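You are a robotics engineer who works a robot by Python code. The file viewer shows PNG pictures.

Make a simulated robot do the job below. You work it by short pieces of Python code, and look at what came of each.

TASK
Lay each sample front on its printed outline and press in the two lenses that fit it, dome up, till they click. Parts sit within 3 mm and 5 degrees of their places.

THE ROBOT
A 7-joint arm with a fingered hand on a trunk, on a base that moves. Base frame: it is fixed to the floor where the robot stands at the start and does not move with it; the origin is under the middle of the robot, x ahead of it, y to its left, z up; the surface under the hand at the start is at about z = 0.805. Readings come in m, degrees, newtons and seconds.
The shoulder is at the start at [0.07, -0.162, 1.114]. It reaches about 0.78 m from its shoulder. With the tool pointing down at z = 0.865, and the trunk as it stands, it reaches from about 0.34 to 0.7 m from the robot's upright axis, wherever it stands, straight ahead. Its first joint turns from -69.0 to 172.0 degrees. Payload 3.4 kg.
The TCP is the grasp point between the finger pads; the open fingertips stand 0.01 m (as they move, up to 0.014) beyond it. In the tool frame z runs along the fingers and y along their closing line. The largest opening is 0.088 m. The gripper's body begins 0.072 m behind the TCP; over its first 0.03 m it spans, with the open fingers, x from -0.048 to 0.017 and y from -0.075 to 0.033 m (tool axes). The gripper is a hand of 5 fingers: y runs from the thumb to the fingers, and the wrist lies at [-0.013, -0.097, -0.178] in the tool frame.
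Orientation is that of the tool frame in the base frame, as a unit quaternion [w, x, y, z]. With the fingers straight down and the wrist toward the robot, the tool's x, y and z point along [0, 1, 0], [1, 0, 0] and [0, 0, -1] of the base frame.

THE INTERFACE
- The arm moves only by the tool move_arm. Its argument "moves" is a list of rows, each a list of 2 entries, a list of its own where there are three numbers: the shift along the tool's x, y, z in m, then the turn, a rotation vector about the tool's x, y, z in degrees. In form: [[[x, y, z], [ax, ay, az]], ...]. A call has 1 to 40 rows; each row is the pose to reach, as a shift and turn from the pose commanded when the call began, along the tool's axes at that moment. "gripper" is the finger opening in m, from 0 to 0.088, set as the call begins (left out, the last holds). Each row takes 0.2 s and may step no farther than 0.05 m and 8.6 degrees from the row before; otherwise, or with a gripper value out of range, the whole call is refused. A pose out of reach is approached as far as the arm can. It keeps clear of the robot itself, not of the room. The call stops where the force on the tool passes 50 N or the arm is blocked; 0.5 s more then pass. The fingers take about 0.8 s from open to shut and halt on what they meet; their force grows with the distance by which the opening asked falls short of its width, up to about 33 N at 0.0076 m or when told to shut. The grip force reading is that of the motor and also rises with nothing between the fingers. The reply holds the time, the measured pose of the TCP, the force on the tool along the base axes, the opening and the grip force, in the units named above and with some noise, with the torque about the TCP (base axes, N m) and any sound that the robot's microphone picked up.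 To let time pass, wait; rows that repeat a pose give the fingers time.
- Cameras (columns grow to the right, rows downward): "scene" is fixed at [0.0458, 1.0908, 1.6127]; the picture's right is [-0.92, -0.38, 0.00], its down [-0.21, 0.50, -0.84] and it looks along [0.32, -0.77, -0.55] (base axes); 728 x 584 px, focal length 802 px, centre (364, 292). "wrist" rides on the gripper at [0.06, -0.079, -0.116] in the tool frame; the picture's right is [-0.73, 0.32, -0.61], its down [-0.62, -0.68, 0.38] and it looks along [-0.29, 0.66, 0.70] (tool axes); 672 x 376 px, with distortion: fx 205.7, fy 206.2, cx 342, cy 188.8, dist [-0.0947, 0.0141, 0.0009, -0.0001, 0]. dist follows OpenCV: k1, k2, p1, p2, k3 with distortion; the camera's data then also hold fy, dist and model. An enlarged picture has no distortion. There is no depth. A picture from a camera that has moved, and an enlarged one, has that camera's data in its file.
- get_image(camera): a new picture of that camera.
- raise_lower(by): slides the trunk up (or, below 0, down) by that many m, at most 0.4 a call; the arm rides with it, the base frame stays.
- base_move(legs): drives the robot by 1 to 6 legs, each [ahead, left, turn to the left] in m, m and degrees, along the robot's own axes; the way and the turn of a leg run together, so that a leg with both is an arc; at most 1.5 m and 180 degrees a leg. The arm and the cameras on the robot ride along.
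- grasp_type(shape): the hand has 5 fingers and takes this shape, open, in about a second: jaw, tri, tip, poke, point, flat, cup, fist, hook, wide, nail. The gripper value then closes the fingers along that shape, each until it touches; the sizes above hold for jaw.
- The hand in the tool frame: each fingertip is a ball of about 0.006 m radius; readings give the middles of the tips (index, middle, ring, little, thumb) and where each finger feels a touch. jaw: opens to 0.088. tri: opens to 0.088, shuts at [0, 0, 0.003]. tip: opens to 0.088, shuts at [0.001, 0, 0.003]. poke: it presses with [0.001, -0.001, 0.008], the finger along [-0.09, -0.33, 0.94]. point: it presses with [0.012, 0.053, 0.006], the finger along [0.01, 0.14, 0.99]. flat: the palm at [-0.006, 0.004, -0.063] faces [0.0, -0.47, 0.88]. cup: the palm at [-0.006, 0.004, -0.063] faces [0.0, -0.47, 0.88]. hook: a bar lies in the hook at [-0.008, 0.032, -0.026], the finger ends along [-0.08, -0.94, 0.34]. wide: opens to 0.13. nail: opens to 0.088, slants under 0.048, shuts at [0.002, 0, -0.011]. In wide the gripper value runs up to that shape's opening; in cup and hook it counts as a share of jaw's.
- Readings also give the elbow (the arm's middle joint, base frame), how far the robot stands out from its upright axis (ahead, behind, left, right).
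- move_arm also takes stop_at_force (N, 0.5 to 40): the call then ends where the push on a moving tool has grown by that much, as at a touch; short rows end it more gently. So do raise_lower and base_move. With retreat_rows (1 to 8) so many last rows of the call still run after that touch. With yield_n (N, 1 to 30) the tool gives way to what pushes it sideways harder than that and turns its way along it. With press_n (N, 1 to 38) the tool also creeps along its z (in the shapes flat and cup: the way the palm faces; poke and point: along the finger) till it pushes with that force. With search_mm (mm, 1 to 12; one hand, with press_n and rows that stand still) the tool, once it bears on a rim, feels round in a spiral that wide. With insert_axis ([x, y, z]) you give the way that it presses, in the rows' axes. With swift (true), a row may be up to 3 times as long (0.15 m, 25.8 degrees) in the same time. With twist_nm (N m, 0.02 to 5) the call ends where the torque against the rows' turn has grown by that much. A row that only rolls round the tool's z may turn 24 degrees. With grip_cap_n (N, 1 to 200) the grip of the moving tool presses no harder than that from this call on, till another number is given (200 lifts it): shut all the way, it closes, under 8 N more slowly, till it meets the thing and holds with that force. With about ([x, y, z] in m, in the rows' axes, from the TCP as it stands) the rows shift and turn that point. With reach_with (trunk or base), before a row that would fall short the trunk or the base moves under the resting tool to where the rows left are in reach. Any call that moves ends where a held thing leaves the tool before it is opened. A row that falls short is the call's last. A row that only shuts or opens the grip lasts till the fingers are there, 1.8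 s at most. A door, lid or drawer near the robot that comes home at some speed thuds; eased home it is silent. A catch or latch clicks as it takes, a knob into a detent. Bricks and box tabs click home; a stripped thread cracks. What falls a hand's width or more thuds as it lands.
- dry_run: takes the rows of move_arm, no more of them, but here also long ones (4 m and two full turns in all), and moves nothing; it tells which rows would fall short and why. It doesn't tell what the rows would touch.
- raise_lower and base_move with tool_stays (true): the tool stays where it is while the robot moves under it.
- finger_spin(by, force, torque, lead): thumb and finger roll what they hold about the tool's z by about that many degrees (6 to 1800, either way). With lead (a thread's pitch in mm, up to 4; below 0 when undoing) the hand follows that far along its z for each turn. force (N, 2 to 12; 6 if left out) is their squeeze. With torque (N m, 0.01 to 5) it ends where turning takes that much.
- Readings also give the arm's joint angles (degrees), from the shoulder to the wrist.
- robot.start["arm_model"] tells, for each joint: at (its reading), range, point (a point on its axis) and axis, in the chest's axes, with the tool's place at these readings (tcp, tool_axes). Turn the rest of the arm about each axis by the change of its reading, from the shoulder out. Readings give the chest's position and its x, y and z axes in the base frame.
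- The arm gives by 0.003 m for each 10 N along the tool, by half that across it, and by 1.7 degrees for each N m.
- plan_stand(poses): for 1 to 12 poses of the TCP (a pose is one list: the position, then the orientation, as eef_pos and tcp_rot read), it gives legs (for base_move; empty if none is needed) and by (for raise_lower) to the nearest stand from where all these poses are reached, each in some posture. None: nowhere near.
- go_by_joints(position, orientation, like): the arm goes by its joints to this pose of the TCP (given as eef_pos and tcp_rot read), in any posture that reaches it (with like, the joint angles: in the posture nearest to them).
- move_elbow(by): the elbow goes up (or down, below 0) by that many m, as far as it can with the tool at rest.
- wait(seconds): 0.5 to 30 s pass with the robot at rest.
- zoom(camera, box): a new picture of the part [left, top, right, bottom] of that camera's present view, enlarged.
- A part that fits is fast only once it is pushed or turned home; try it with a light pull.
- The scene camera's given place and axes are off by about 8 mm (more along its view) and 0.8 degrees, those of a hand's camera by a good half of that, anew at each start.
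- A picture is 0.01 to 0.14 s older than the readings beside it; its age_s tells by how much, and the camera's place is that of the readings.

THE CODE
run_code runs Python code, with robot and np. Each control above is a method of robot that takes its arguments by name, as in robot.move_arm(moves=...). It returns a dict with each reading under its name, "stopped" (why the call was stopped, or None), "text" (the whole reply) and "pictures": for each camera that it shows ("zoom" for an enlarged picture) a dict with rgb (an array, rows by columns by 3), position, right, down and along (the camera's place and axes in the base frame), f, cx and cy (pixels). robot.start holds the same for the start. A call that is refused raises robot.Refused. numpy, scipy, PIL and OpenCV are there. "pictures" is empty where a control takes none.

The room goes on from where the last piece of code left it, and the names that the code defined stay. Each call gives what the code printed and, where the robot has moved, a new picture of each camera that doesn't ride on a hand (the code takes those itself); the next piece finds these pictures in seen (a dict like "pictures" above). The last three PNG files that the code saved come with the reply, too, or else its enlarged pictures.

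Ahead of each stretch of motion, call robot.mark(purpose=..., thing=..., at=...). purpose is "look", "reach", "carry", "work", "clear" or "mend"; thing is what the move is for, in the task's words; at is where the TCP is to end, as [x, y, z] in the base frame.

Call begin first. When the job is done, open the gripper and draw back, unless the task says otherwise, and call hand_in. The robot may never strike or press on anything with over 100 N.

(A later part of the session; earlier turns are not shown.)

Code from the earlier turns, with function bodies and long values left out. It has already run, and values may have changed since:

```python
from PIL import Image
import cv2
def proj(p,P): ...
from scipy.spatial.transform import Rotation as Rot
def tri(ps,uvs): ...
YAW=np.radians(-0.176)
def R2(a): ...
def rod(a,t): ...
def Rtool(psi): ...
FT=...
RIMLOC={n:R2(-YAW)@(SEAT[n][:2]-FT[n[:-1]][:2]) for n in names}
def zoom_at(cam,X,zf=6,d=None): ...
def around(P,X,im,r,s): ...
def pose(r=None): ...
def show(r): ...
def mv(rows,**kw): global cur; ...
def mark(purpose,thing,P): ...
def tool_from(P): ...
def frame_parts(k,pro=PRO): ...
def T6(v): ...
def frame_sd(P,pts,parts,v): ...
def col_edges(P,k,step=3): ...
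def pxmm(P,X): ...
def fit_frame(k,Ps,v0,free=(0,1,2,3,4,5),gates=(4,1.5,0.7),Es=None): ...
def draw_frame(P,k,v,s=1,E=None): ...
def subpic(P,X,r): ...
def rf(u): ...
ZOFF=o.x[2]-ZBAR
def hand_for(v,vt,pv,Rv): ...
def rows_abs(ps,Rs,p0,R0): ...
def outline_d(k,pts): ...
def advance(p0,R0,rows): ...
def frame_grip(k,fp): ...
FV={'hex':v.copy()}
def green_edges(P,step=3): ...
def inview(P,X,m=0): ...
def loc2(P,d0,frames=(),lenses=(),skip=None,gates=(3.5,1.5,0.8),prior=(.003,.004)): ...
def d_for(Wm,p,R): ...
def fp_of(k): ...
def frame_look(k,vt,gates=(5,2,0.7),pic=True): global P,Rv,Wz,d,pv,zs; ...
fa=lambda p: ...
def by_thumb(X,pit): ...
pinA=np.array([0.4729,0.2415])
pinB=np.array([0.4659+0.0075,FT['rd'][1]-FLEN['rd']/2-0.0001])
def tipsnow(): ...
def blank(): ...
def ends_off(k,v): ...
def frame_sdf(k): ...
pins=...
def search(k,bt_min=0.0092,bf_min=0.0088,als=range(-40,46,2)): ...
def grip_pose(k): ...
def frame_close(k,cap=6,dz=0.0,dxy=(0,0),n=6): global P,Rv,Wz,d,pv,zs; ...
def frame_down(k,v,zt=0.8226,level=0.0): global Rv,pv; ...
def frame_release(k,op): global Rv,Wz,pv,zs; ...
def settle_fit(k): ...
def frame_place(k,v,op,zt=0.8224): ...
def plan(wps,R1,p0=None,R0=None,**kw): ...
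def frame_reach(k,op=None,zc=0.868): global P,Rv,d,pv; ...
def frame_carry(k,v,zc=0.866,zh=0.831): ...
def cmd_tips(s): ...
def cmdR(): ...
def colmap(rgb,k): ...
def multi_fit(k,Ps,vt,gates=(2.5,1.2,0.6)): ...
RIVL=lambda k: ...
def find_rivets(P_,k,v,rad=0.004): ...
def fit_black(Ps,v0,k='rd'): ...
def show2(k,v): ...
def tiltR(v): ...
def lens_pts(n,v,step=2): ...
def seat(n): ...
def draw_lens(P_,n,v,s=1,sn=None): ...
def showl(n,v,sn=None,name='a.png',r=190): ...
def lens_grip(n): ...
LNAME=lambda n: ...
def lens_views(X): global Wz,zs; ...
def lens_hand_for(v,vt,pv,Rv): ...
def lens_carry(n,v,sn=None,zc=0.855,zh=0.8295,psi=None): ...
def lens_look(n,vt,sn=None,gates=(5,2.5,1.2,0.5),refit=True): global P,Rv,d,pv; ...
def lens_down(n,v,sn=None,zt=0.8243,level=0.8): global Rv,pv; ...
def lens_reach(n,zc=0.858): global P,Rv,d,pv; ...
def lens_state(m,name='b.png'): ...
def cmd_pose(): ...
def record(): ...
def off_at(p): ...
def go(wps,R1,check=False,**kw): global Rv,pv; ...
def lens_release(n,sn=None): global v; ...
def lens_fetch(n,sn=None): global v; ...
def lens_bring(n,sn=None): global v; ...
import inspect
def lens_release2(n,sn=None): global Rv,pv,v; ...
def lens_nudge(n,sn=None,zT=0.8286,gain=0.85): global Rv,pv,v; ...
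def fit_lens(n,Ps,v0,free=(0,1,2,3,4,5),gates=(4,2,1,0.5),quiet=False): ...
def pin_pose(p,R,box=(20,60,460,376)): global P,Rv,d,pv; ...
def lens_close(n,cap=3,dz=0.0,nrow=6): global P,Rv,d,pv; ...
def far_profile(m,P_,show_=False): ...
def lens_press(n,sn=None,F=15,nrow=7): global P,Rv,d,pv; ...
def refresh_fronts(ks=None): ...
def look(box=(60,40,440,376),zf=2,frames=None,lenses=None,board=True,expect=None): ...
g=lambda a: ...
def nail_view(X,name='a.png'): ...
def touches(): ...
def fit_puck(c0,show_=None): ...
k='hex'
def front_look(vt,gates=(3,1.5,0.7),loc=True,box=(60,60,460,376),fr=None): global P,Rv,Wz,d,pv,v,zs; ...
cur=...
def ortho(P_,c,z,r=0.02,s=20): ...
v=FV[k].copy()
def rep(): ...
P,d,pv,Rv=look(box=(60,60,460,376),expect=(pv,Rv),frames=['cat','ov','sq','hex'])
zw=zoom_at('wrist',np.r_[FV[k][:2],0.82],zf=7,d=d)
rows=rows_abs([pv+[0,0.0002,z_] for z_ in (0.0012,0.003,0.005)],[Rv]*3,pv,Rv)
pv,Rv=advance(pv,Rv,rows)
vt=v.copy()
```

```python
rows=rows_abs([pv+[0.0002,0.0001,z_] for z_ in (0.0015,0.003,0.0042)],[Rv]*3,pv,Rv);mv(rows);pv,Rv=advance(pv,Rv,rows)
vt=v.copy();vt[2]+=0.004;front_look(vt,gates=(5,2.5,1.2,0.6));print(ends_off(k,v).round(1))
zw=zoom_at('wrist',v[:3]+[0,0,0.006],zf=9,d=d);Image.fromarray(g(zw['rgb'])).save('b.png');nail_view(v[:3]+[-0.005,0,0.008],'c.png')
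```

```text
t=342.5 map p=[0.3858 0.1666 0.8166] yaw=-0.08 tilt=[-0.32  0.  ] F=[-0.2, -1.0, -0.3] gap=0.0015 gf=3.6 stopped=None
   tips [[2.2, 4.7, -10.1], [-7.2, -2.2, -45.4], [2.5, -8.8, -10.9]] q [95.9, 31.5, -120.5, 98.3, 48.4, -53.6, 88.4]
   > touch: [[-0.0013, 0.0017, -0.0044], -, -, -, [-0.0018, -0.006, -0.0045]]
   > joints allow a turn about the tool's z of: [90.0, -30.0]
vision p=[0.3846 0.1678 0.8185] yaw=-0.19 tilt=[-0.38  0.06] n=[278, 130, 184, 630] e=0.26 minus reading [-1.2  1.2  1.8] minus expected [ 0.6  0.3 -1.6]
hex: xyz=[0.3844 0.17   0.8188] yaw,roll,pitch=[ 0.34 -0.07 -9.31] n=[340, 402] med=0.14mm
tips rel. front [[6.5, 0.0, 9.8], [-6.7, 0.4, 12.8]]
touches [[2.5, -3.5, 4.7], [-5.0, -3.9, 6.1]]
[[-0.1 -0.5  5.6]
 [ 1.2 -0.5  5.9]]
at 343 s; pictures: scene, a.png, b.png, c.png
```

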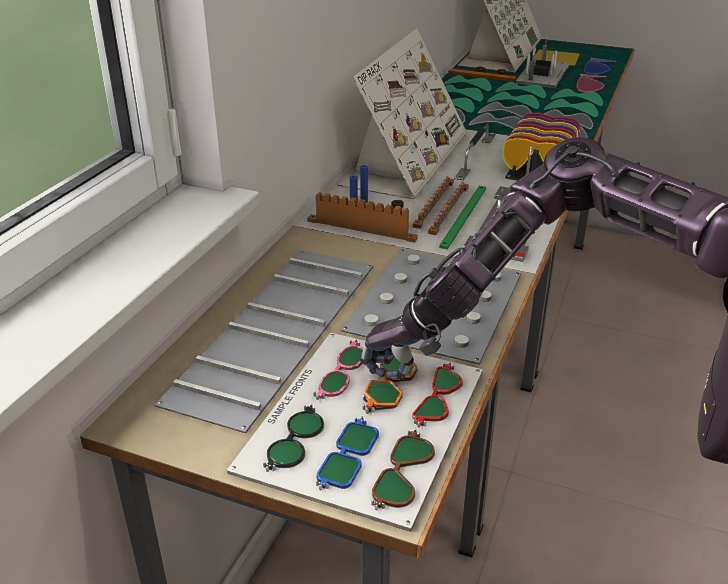

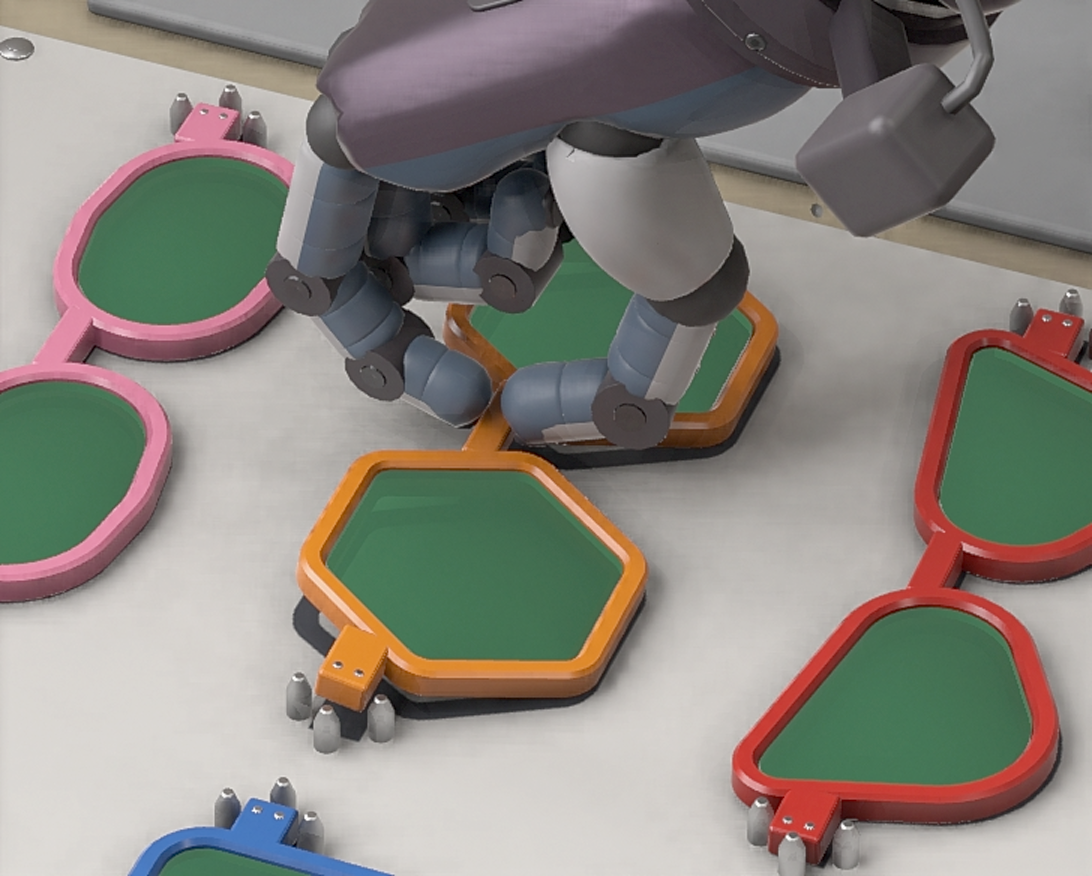

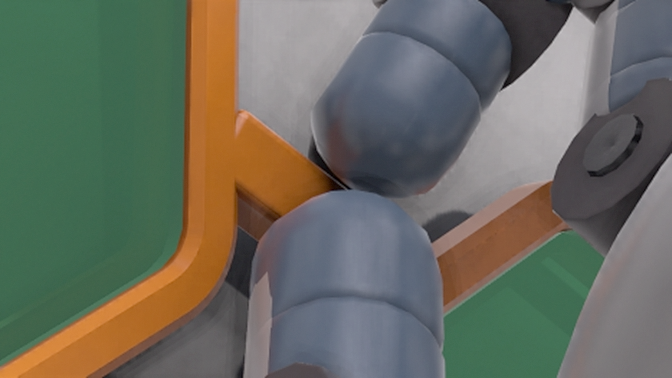

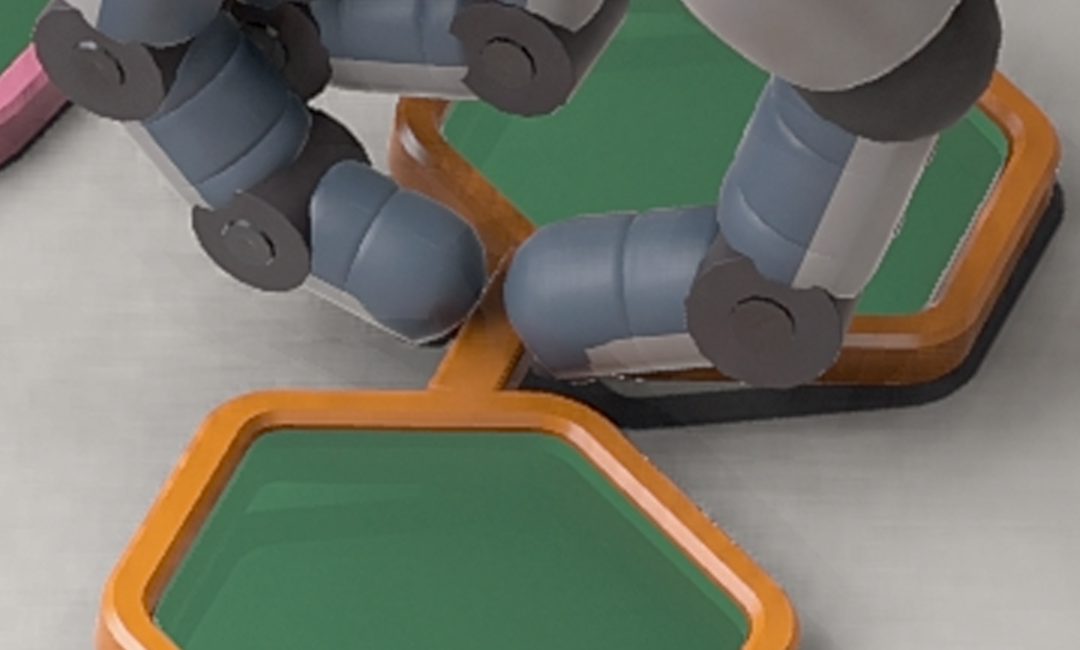

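```python
mark('mend','orange sample front',[0.375,0.135,0.812])
rows=rows_abs([pv+[-0.0003,0.0002,-z_] for z_ in (0.003,0.0058,0.007)],[Rv]*3,pv,Rv);mv(rows);pv,Rv=advance(pv,Rv,rows)
vt=FV[k].copy();front_look(vt,gates=(4,2,1.2,0.6));print(ends_off(k,v).round(1))
print('pins',np.round(pins,4) if isinstance(pins,(list,np.ndarray)) else pins,pinA,pinB)
c=np.r_[FT[k][:2]+[0,0.069],0.818];z_=zoom_at('scene',c);zw=zoom_at('wrist',c,zf=12,d=d)
ZP=(z_,zw)
Image.fromarray(np.hstack([g(around(z_,c,cv2.resize(z_['rgb'],None,fx=4,fy=4,interpolation=cv2.INTER_CUBIC),189,4)),g(zw['rgb'])])).save('a.png');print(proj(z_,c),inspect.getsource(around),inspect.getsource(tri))
```

```text
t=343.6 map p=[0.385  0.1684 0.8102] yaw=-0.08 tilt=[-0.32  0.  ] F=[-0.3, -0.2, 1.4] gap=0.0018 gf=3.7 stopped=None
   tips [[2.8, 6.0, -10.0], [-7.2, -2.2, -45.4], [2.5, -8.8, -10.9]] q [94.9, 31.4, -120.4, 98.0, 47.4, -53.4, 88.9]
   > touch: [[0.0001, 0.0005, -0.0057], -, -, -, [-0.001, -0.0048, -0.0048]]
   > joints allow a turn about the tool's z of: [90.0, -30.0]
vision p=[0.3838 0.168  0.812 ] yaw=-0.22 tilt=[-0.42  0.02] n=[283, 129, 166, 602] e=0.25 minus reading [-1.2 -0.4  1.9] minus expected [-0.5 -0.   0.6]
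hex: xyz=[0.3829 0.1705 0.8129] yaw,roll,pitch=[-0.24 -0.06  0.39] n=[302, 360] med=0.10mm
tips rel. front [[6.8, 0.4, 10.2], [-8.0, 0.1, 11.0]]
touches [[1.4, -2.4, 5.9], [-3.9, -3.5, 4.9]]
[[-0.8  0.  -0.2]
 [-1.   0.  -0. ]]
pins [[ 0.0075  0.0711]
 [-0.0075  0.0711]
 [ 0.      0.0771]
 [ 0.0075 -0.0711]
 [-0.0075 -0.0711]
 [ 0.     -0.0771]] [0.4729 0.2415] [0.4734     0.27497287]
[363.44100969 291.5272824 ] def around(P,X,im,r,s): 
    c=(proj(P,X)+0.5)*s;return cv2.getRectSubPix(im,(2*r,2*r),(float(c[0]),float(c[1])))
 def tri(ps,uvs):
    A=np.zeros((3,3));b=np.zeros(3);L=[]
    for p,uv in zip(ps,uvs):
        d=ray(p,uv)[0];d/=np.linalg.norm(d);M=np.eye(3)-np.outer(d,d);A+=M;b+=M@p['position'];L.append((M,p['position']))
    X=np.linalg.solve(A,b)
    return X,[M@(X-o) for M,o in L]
at 344 s; pictures: scene, a.png
```

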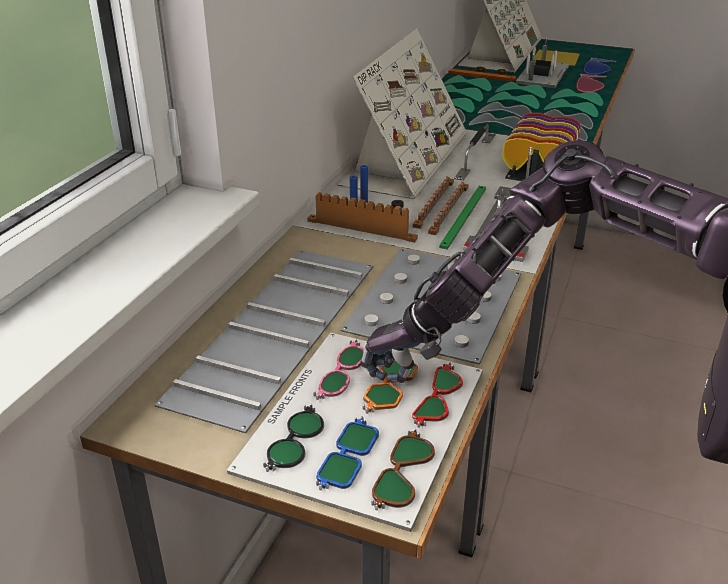

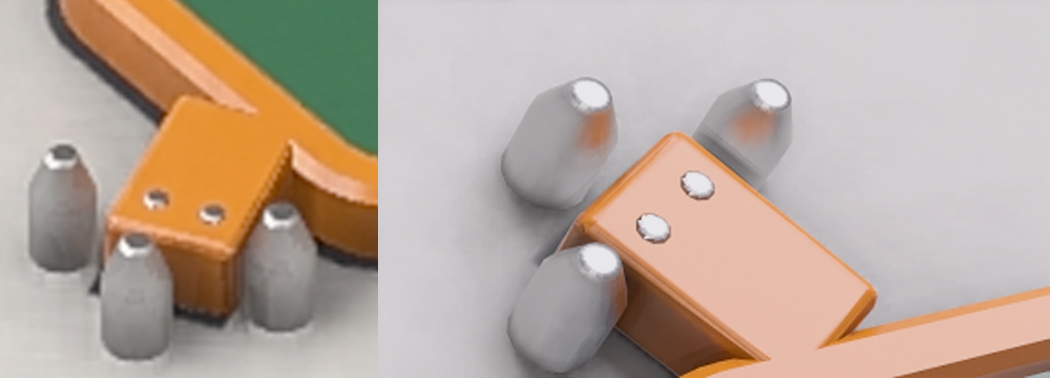

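```python
z_,zw=ZP;c0=(proj(z_,c)+0.5)*4
for us,uw in (((62,153),(768,93)),((134,242),(590,93)),((282,211),(599,260))):
    a=(np.array(us)-189+c0+0.5)/4-0.5;b=np.array(uw)-[378,0]
    X,e=tri([z_,zw],[a,b]);print(((X-np.r_[FT[k][:2],0.812])*1000).round(1),(np.linalg.norm(e[0])*1000).round(2))
blank()
```

```text
[ 7.5 71.5  8.4] 0.08
[ 0.3 77.3  8.2] 0.02
[-7.2 71.4  8.4] 0.02
at 344 s; pictures: n.png
```

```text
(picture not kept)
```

```python
FV[k][:2]=v[:2];FV[k][3]=v[3];sR=seat('hexR');R1=Rtool(FV[k][3])
tg=np.r_[sR[:2]+[0.0003,-0.001],0.8175];mark('mend','orange sample front',np.r_[tg[:2],0.809])
ps_=[pv+[0,0,0.001],pv+[-0.001,0,0.005],pv+[-0.004,-0.004,0.010],np.r_[(pv[:2]*0.45+tg[:2]*0.55),0.8225],tg+[0,0.005,0.0035],tg+[0,0.001,0.001],tg]
rows=rows_abs(ps_,[R1]*7,pv,Rv);mv(rows,gripper=0.053);pv,Rv=advance(pv,Rv,rows)
def rep():
    c=np.r_[RIMLOC['hexR'],0];T=pv+np.array(cur['fingertips'])@Rv.T;ix=[0,4] if 'shape: nail' in cur['text'] else [0,1,4]
    print('tips rel. right rim',((((T[ix]-v[:3])@T6(v))-c+[0,0,ZOFF])*1000).round(1).tolist())
    print('touches',[((((t-v[:3])@T6(v))-c+[0,0,ZOFF])*1000).round(1).tolist() for t in touches()])
front_look(FV[k].copy(),gates=(2.5,1.2,0.6));nail_view(np.r_[seat('hexR')[:2],0.82])
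```

```text
t=345.3 map p=[0.3745 0.1338 0.8154] yaw=-0.16 tilt=[0. 0.] F=[0.5, 0.0, 0.8] gap=0.053 gf=0.1 stopped=None
   tips [[-0.1, 31.8, -8.7], [-7.2, -3.3, -40.3], [-0.8, -32.8, -7.7]] q [96.2, 38.1, -120.7, 102.3, 46.6, -52.4, 86.5]
   > joints allow a turn about the tool's z of: [90.0, -30.0]
vision p=[0.3735 0.1349 0.8187] yaw=-0.21 tilt=[-0.31 -0.11] n=[449, 176, 435] e=0.30 minus reading [-1.   1.1  3.4] minus expected [-0.2  0.7  1.2]
hex: xyz=[0.3829 0.1707 0.8129] yaw,roll,pitch=[-0.22  0.05  0.23] n=[461, 460] med=0.10mm
tips rel. right rim [[31.8, -0.5, 15.7], [-32.8, -1.2, 14.3]]
touches []
at 345 s; pictures: scene, a.png
```

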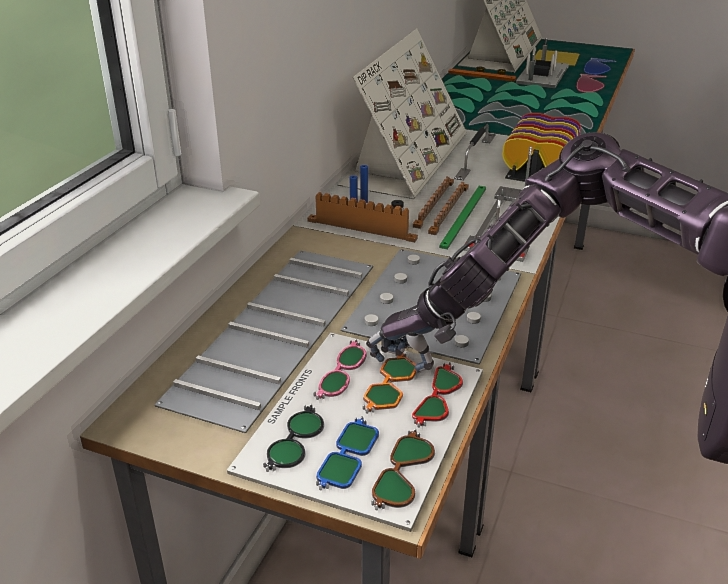

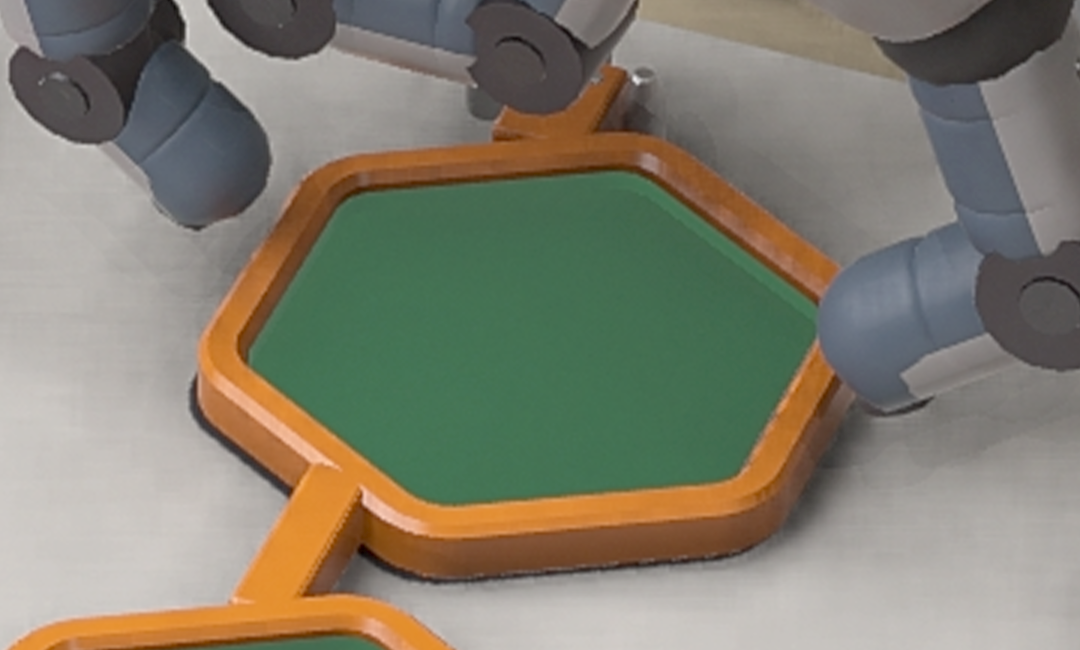

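```python
tg=pv+[0.0005,0.0006,-0.0062]
rows=rows_abs([tg+[0,0,0.003],tg+[0,0,0.0008],tg],[Rv]*3,pv,Rv);mv(rows);pv,Rv=advance(pv,Rv,rows)
mv([[[0,0,0],[0,0,0]]]*4,gripper=0.0,grip_cap_n=7,press_n=3)
pv=pose()[0]+[-0.001,0.001,0.0028]
front_look(FV[k].copy(),gates=(2.5,1.2,0.6));nail_view(np.r_[seat('hexR')[:2],0.82])
```

```text
t=346.2 map p=[0.3759 0.134  0.8092] yaw=-0.16 tilt=[-0.08  0.08] F=[-0.4, -0.7, 1.4] gap=0.0529 gf=0.0 stopped=None
   tips [[-0.1, 31.8, -8.7], [-7.2, -3.3, -40.3], [-0.8, -32.8, -7.7]] q [95.0, 37.6, -120.6, 101.3, 45.8, -52.0, 86.8]
   > touch: [-, -, -, -, [-0.0022, -0.0295, -0.0022]]
   > joints allow a turn about the tool's z of: [90.0, -30.0]
t=347.7 map p=[0.3754 0.1337 0.8094] yaw=-0.16 tilt=[ 0.08 -0.08] F=[-0.9, 0.5, 2.9] gap=0.049 gf=5.4 stopped=None
   tips [[0.7, 30.2, -10.5], [-6.6, -3.0, -45.0], [1.3, -29.8, -9.5]] q [94.9, 37.7, -120.6, 101.4, 45.6, -52.0, 86.9]
   > mean force: [-0.95, 0.2, 3.44]
   > touch: [[-0.0013, 0.0278, -0.0062], -, -, -, [-0.0008, -0.0261, -0.0041]]
   > joints allow a turn about the tool's z of: [90.0, -30.0]
vision p=[0.3742 0.1355 0.8119] yaw=-0.19 tilt=[-0.3  -0.21] n=[445, 193, 418] e=0.31 minus reading [-1.2  1.8  2.6] minus expected [-0.2  0.8 -0.2]
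hex: xyz=[0.3843 0.1715 0.8129] yaw,roll,pitch=[-0.15  0.09  0.09] n=[458, 416] med=0.10mm
tips rel. right rim [[29.4, 0.1, 10.7], [-30.6, 0.7, 9.4]]
touches [[27.1, -2.0, 6.4], [-26.8, -1.5, 4.1]]
at 348 s; pictures: scene, a.png
```

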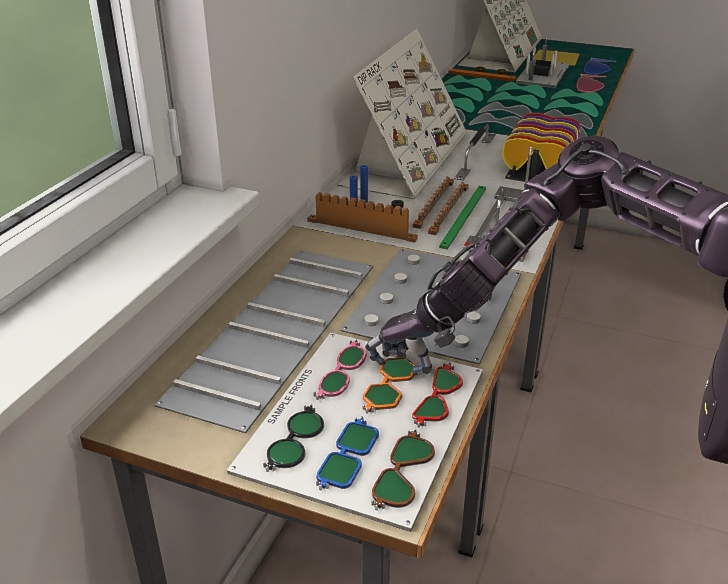

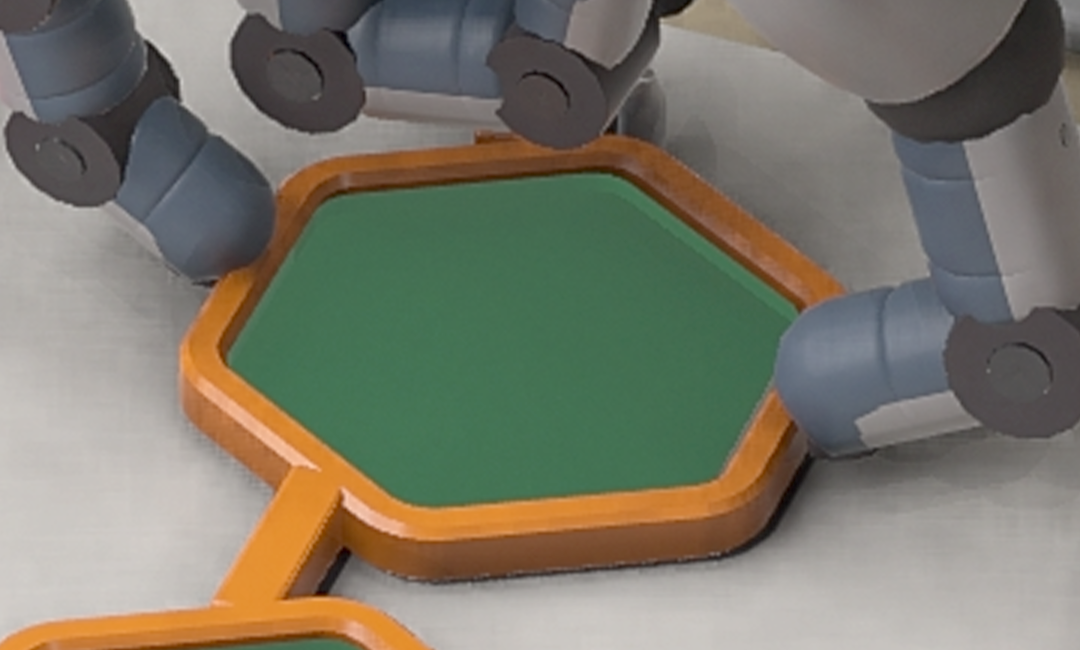

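```python
rows=rows_abs([pv+[-0.0004*f_,-0.0005*f_,0.0115*f_] for f_ in (0.12,0.35,0.62,0.86,1.0)],[Rv]*5,pv,Rv);mv(rows);pv,Rv=advance(pv,Rv,rows)
vt=v.copy();vt[2]+=0.0063;vt[4]=-0.085;front_look(vt,gates=(5,2.5,1.2,0.6));print(ends_off(k,v).round(1))
```

```text
t=348.9 map p=[0.3771 0.1346 0.8192] yaw=-0.16 tilt=[-0.08  0.08] F=[-0.1, 0.1, 0.5] gap=0.0495 gf=7.3 stopped=None
   tips [[0.4, 30.0, -9.4], [-7.2, -1.5, -49.5], [1.3, -29.8, -9.5]] q [96.2, 38.0, -120.2, 102.1, 47.1, -52.7, 85.9]
   > touch: [[-0.0029, 0.028, -0.0038], -, -, -, [-0.0022, -0.0265, -0.0025]]
   > joints allow a turn about the tool's z of: [100.0, -30.0]
vision p=[0.3747 0.1358 0.8211] yaw=-0.17 tilt=[-0.35 -0.11] n=[442, 176, 456] e=0.30 minus reading [-2.4  1.2  2. ] minus expected [ 0.9  0.7 -2.3]
hex: xyz=[0.3845 0.1716 0.8178] yaw,roll,pitch=[ 0.07 -3.65  0.17] n=[473, 471] med=0.12mm
tips rel. right rim [[29.4, -0.9, 11.6], [-30.4, 0.3, 11.5]]
touches [[27.5, -3.8, 5.8], [-27.0, -2.8, 4.3]]
[[0.4 1.  0.2]
 [1.  1.3 9.3]]
at 349 s; pictures: scene, a.png
```

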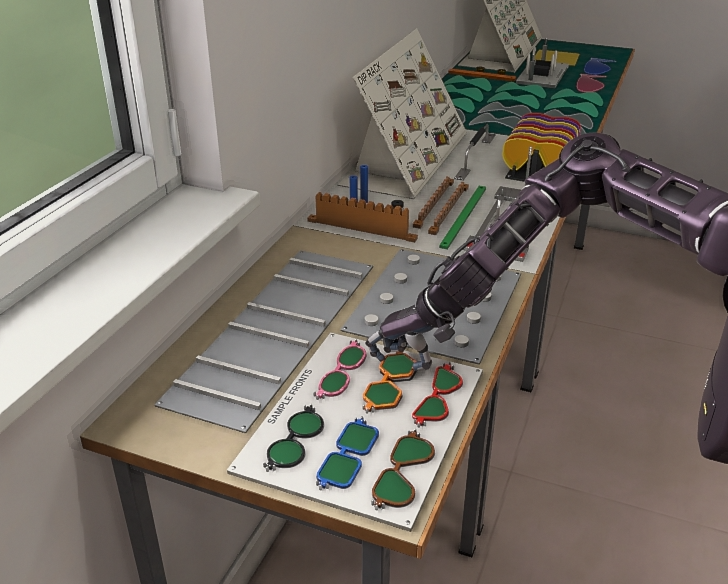

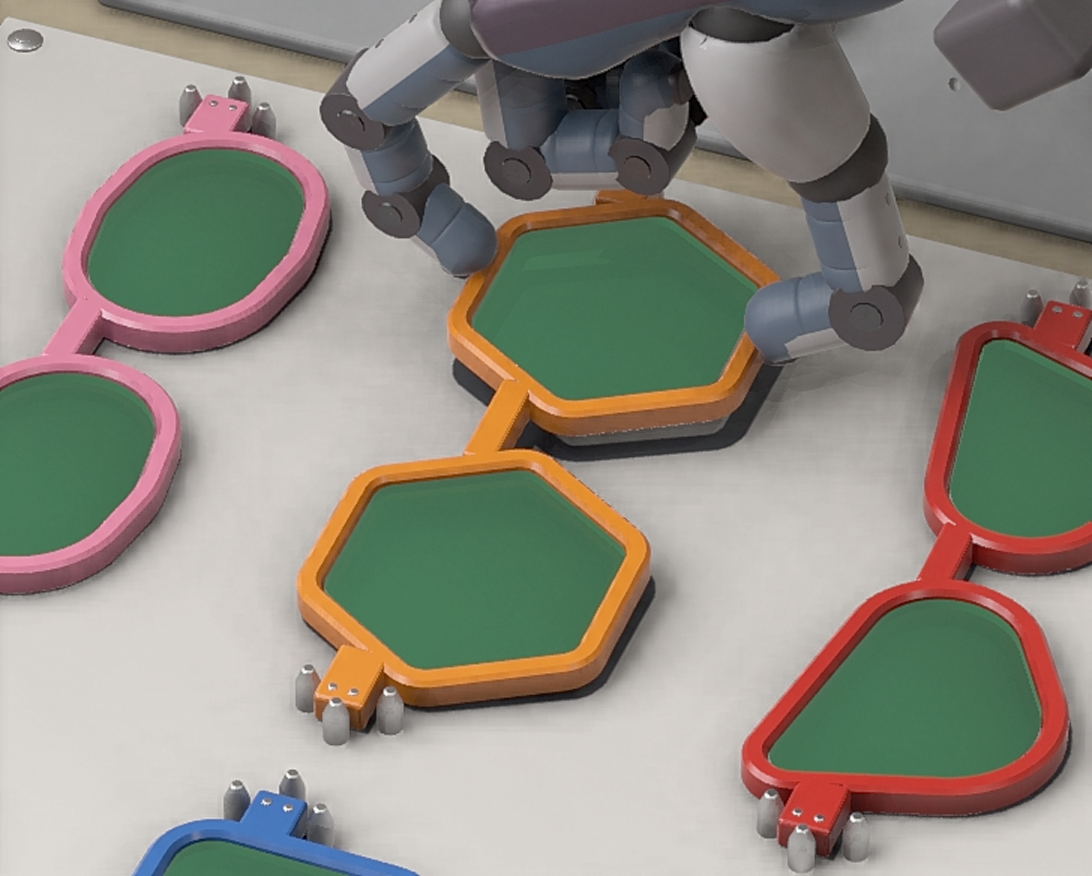

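```python
dd=[[0,0,0.0013],[-0.0001,-0.001,0.0022],[-0.0003,-0.0045,0.0024],[-0.0005,-0.0085,0.0022],[-0.0006,-0.0108,0.0014],[-0.0006,-0.0112,0.0002],[-0.0006,-0.0112,-0.0004]]
rows=rows_abs([pv+a for a in dd],[Rv]*len(dd),pv,Rv);mv(rows);pv,Rv=advance(pv,Rv,rows)
vt=v.copy();vt[:3]+=[-0.0006,-0.0112,0];front_look(vt,gates=(5,2.5,1.2,0.6));print(ends_off(k,v).round(1))
PINS=np.array([[0.0075,-0.0713,0],[-0.0075,-0.0713,0],[0,-0.0772,0]]);PINS=np.c_[PINS[:,:2]@R2(YAW).T+FT[k][:2],np.full(3,0.8203)]
print('pin tips in front coords',((((PINS-v[:3])@T6(v))+[0,0,ZOFF])*1000).round(1))
```

```text
t=350.4 map p=[0.3757 0.1233 0.8192] yaw=-0.16 tilt=[-0.08  0.08] F=[0.6, 0.1, -0.1] gap=0.0494 gf=6.9 stopped=None
   tips [[0.5, 29.5, -8.8], [-7.2, -1.5, -49.5], [1.3, -29.8, -9.5]] q [96.3, 40.0, -120.3, 102.5, 47.1, -52.0, 84.6]
   > touch: [[-0.003, 0.0285, -0.0036], -, -, -, [-0.0017, -0.0265, -0.0031]]
   > joints allow a turn about the tool's z of: [100.0, -30.0]
vision p=[0.3736 0.1241 0.8222] yaw=-0.24 tilt=[-0.34 -0.09] n=[394, 197, 409] e=0.28 minus reading [-2.1  0.8  2.9] minus expected [-0.5 -0.5  1.5]
hex: xyz=[0.3835 0.1598 0.8186] yaw,roll,pitch=[-0.24 -4.28  0.24] n=[487, 440] med=0.12mm
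tips rel. right rim [[29.0, -0.7, 10.8], [-30.3, 0.1, 11.3]]
touches [[28.0, -3.8, 5.4], [-27.0, -2.5, 4.7]]
[[ -0.2 -10.8   0.3]
 [ -0.4 -10.4  10.9]]
pin tips in front coords [[  7.8 -60.6  -1.8]
 [ -7.2 -60.6  -1.9]
 [  0.4 -66.5  -2.3]]
at 350 s; pictures: scene, a.png
```

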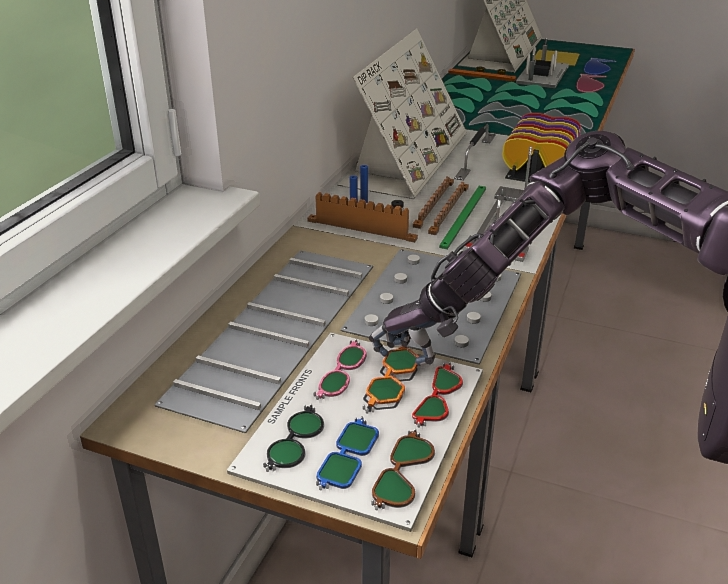

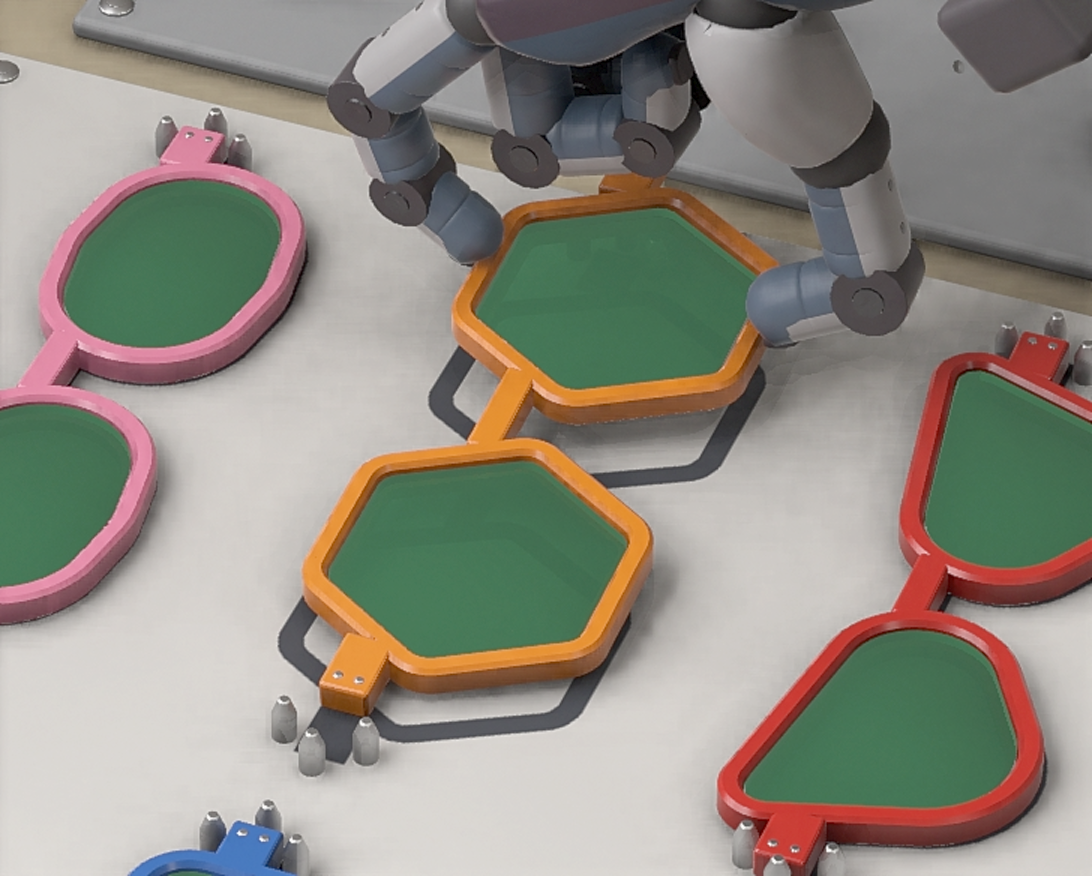

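```python
rows=rows_abs([pv+[0,0.0004,-0.0014],pv+[0,0.0006,-0.0023]],[Rv]*2,pv,Rv);mv(rows);pv,Rv=advance(pv,Rv,rows)
dd=[[0,0,0],[0,0,0.001],[0,0.001,0.006],[0,0.002,0.013],[0,0.003,0.018],[0,0.003,0.020]]
rows=rows_abs([pv+a for a in dd],[Rv]*len(dd),pv,Rv);mv(rows,gripper=0.06);pv,Rv=advance(pv,Rv,rows)
if not cur['stopped']:
    cur=robot.grasp_type(shape='tri');show(cur)
    vt=v.copy();vt[2]-=0.0012;vt[4]=-0.06;vt[5]=-0.04;front_look(vt,gates=(5,2.5,1.2,0.6));print(ends_off(k,v).round(1))
    print('flats over board',[(np.r_[RIMLOC['hexR']+[a,0],-ZOFF]@T6(v).T+v[:3])[2].round(4)-0.812 for a in (-0.0275,0.0275)])
```

```text
t=351.1 map p=[0.3747 0.1229 0.8162] yaw=-0.16 tilt=[0. 0.] F=[-0.7, -0.5, 0.9] gap=0.0496 gf=6.7 stopped=None
   tips [[0.5, 29.5, -8.8], [-7.2, -1.5, -49.5], [1.3, -29.8, -9.5]] q [96.0, 39.9, -120.3, 102.4, 46.7, -51.9, 84.7]
   > touch: [[-0.0031, 0.0262, -0.0035], -, -, -, [-0.0017, -0.0271, -0.0042]]
   > joints allow a turn about the tool's z of: [100.0, -30.0]
t=353.2 map p=[0.3749 0.1263 0.8366] yaw=-0.16 tilt=[0.08 0.08] F=[-0.1, 0.0, -0.4] gap=0.06 gf=0.1 stopped=None
   tips [[0.1, 35.5, -2.8], [-6.0, -3.9, -39.4], [-0.1, -36.1, -3.9]] q [98.2, 40.2, -119.4, 103.6, 49.5, -53.4, 83.2]
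   > joints allow a turn about the tool's z of: [90.0, -30.0]
t=354.1 map p=[0.3745 0.1269 0.8356] yaw=-0.16 tilt=[-0.08  0.08] F=[-1.2, -0.2, -0.6] gap=0.0807 gf=0.1 stopped=None
   tips [[6.9, 48.6, 2.7], [-7.2, 45.3, 2.9], [0.1, -49.8, 0.8]] q [98.3, 40.3, -119.4, 103.7, 49.6, -53.5, 83.1]
vision p=[0.3737 0.1269 0.8392] yaw=-0.23 tilt=[-0.31 -0.08] n=[419, 179, 508] e=0.26 minus reading [-0.8 -0.   3.6] minus expected [ 0.1 -0.8 -0.7]
hex: xyz=[0.3833 0.1598 0.8176] yaw,roll,pitch=[-0.36 -3.41 -2.19] n=[549, 451] med=0.12mm
tips rel. right rim [[49.1, 8.2, 16.8], [45.8, -5.8, 16.0], [-49.2, 1.1, 22.0]]
touches []
[[ -0.2 -10.7   0.4]
 [ -0.7 -10.5   8.8]]
flats over board [np.float64(0.005299999999999971), np.float64(0.007399999999999962)]
at 354 s; pictures: scene, a.png
```

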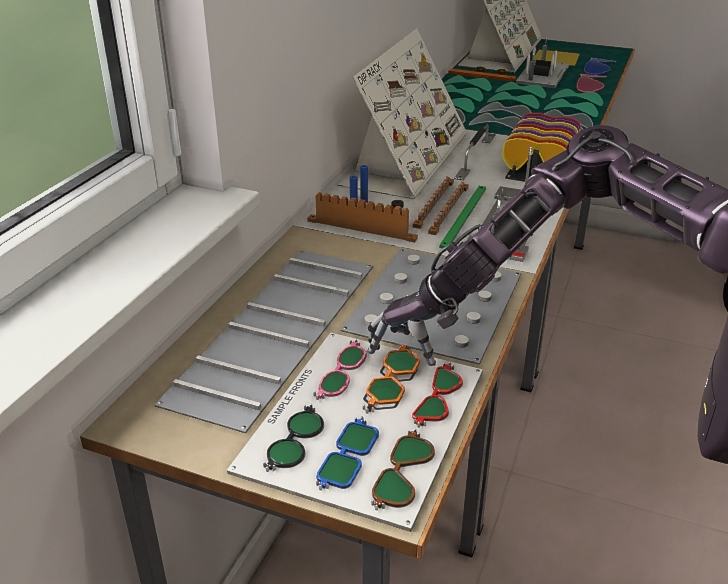

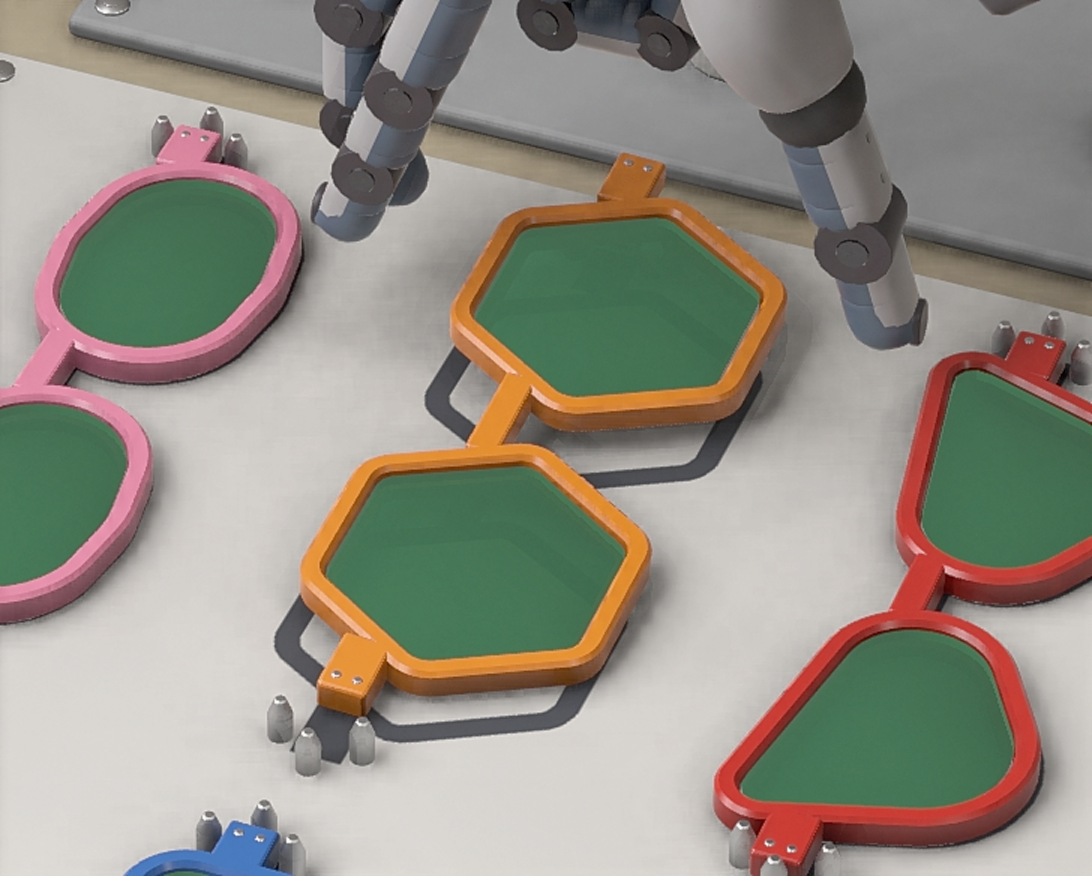

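```python
R1=T6(v)@Rtool(0)@rod([1,0,0],np.radians(-0.6));tg=v[:3]+T6(v)@np.r_[RIMLOC['hexR']+[0.0008,0.003],0.0042-ZOFF+0.003];print(tg)
mark('mend','orange sample front',tg)
rows=rows_abs([pv+(tg-pv)*f_ for f_ in (0.2,0.5,0.8,0.95,1.0)],[Rot.from_rotvec(Rot.from_matrix(R1@Rv.T).as_rotvec()*f_).as_matrix()@Rv for f_ in (0.4,0.8,1,1,1)],pv,Rv);mv(rows,gripper=0.066);pv,Rv=advance(pv,Rv,rows)
front_look(v.copy(),gates=(2.5,1.2,0.6));print('to go',((tg-pv)*1000).round(1))
```

```text
[0.37437859 0.12796825 0.8253832 ]
t=355.5 map p=[0.376  0.1288 0.823 ] yaw=-0.24 tilt=[-2.68 -2.83] F=[0.1, 0.4, -0.4] gap=0.0695 gf=0.0 stopped=None
   tips [[6.3, 39.1, 3.9], [-6.9, 38.5, 4.0], [0.7, -40.3, 3.3]] q [95.8, 38.9, -119.6, 104.5, 42.2, -56.4, 87.5]
   > joints allow a turn about the tool's z of: [90.0, -40.0]
vision p=[0.3745 0.1285 0.8256] yaw=-0.25 tilt=[-3.24 -2.94] n=[403, 177, 433] e=0.30 minus reading [-1.5 -0.3  2.7] minus expected [0.1 0.5 0.2]
hex: xyz=[0.3835 0.1598 0.8175] yaw,roll,pitch=[-0.24 -3.42 -2.22] n=[523, 439] med=0.12mm
tips rel. right rim [[39.8, 9.8, 4.2], [39.2, -3.4, 4.1], [-39.6, 4.4, 3.8]]
touches []
to go [-0.1 -0.5 -0.2]
at 355 s; pictures: scene, a.png
```

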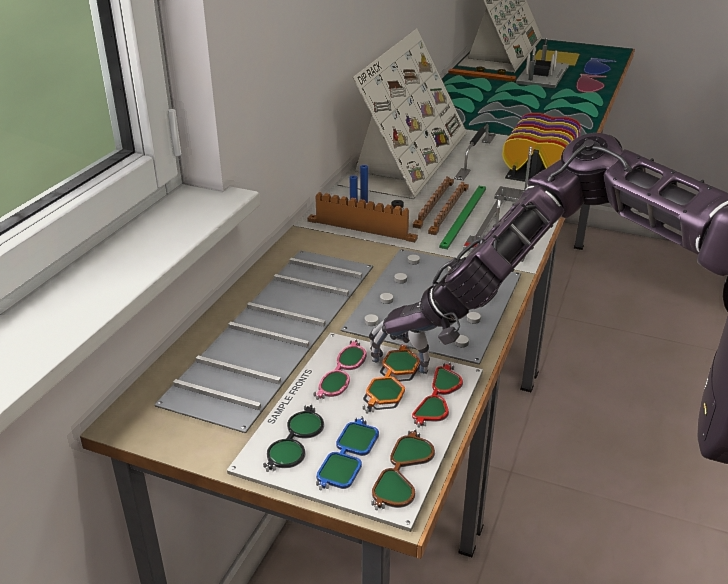

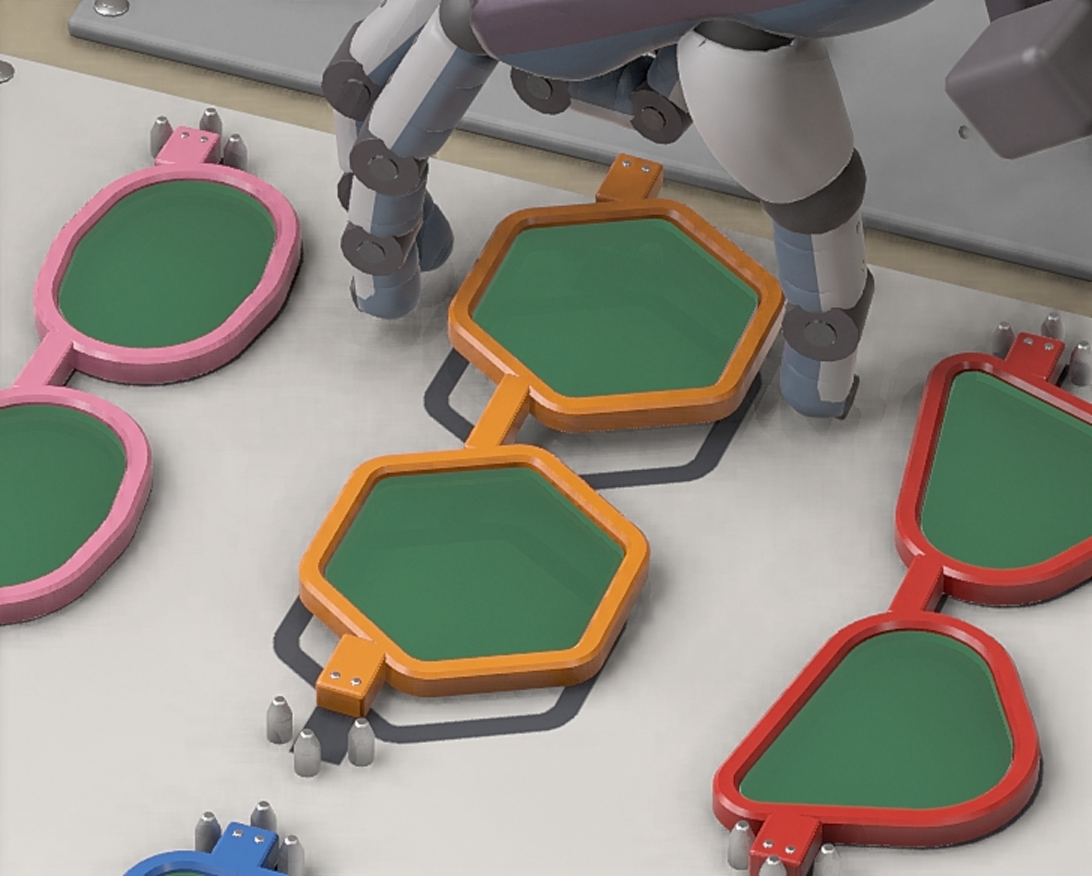

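```python
rows=rows_abs([pv+[0,-0.0007,0]]*5,[Rv]*5,pv,Rv);mv(rows,gripper=0.0,grip_cap_n=7);pv,Rv=advance(pv,Rv,rows)
front_look(v.copy(),gates=(2.5,1.2,0.6))
tz=[((t-v[:3])@T6(v))[2]+ZOFF for t in touches()]
if len(tz)==3 and max(tz)<0.0058 and cur['gripper_force']>5:
    vt=v.copy();vt[2]=0.826;vt[4]=0.01;vt[5]=0;p1,R1=hand_for(v,vt,pv,Rv);rv_=Rot.from_matrix(R1@Rv.T).as_rotvec()
    rows=rows_abs([pv+(p1-pv)*f_ for f_ in (0.2,0.5,0.8,1.0)],[Rot.from_rotvec(rv_*f_).as_matrix()@Rv for f_ in (0.1,0.4,0.75,1)],pv,Rv);mv(rows);pv,Rv=advance(pv,Rv,rows)
    front_look(vt,gates=(5,2.5,1.2,0.6));print(ends_off(k,v).round(1))
```

```text
t=357.6 map p=[0.3751 0.127  0.823 ] yaw=-0.24 tilt=[-2.68 -2.83] F=[-0.7, 0.0, 0.6] gap=0.0512 gf=6.6 stopped=None
   tips [[7.5, 24.9, 3.0], [-7.3, 26.2, 2.4], [-0.4, -37.9, 3.5]] q [95.8, 39.1, -119.6, 104.5, 42.3, -56.3, 87.3]
   > mean force: [0.01, -0.04, 0.12]
   > touch: [[0.0078, 0.0213, 0.0028], [-0.0072, 0.0216, 0.0015], -, -, [0.0005, -0.034, 0.003]]
   > joints allow a turn about the tool's z of: [90.0, -40.0]
vision p=[0.3744 0.1273 0.826 ] yaw=-0.24 tilt=[-3.22 -2.94] n=[396, 180, 432] e=0.29 minus reading [-0.7  0.3  3. ] minus expected [-0.  -0.5  0.3]
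hex: xyz=[0.3833 0.1619 0.8175] yaw,roll,pitch=[-0.89 -4.05 -1.77] n=[226, 254] med=0.15mm
tips rel. right rim [[26.1, 7.9, 4.9], [27.5, -6.9, 5.3], [-36.6, -0.6, 3.0]]
touches [[22.5, 8.2, 5.0], [22.9, -6.9, 6.1], [-32.7, 0.4, 3.6]]
at 358 s; pictures: scene, a.png
```

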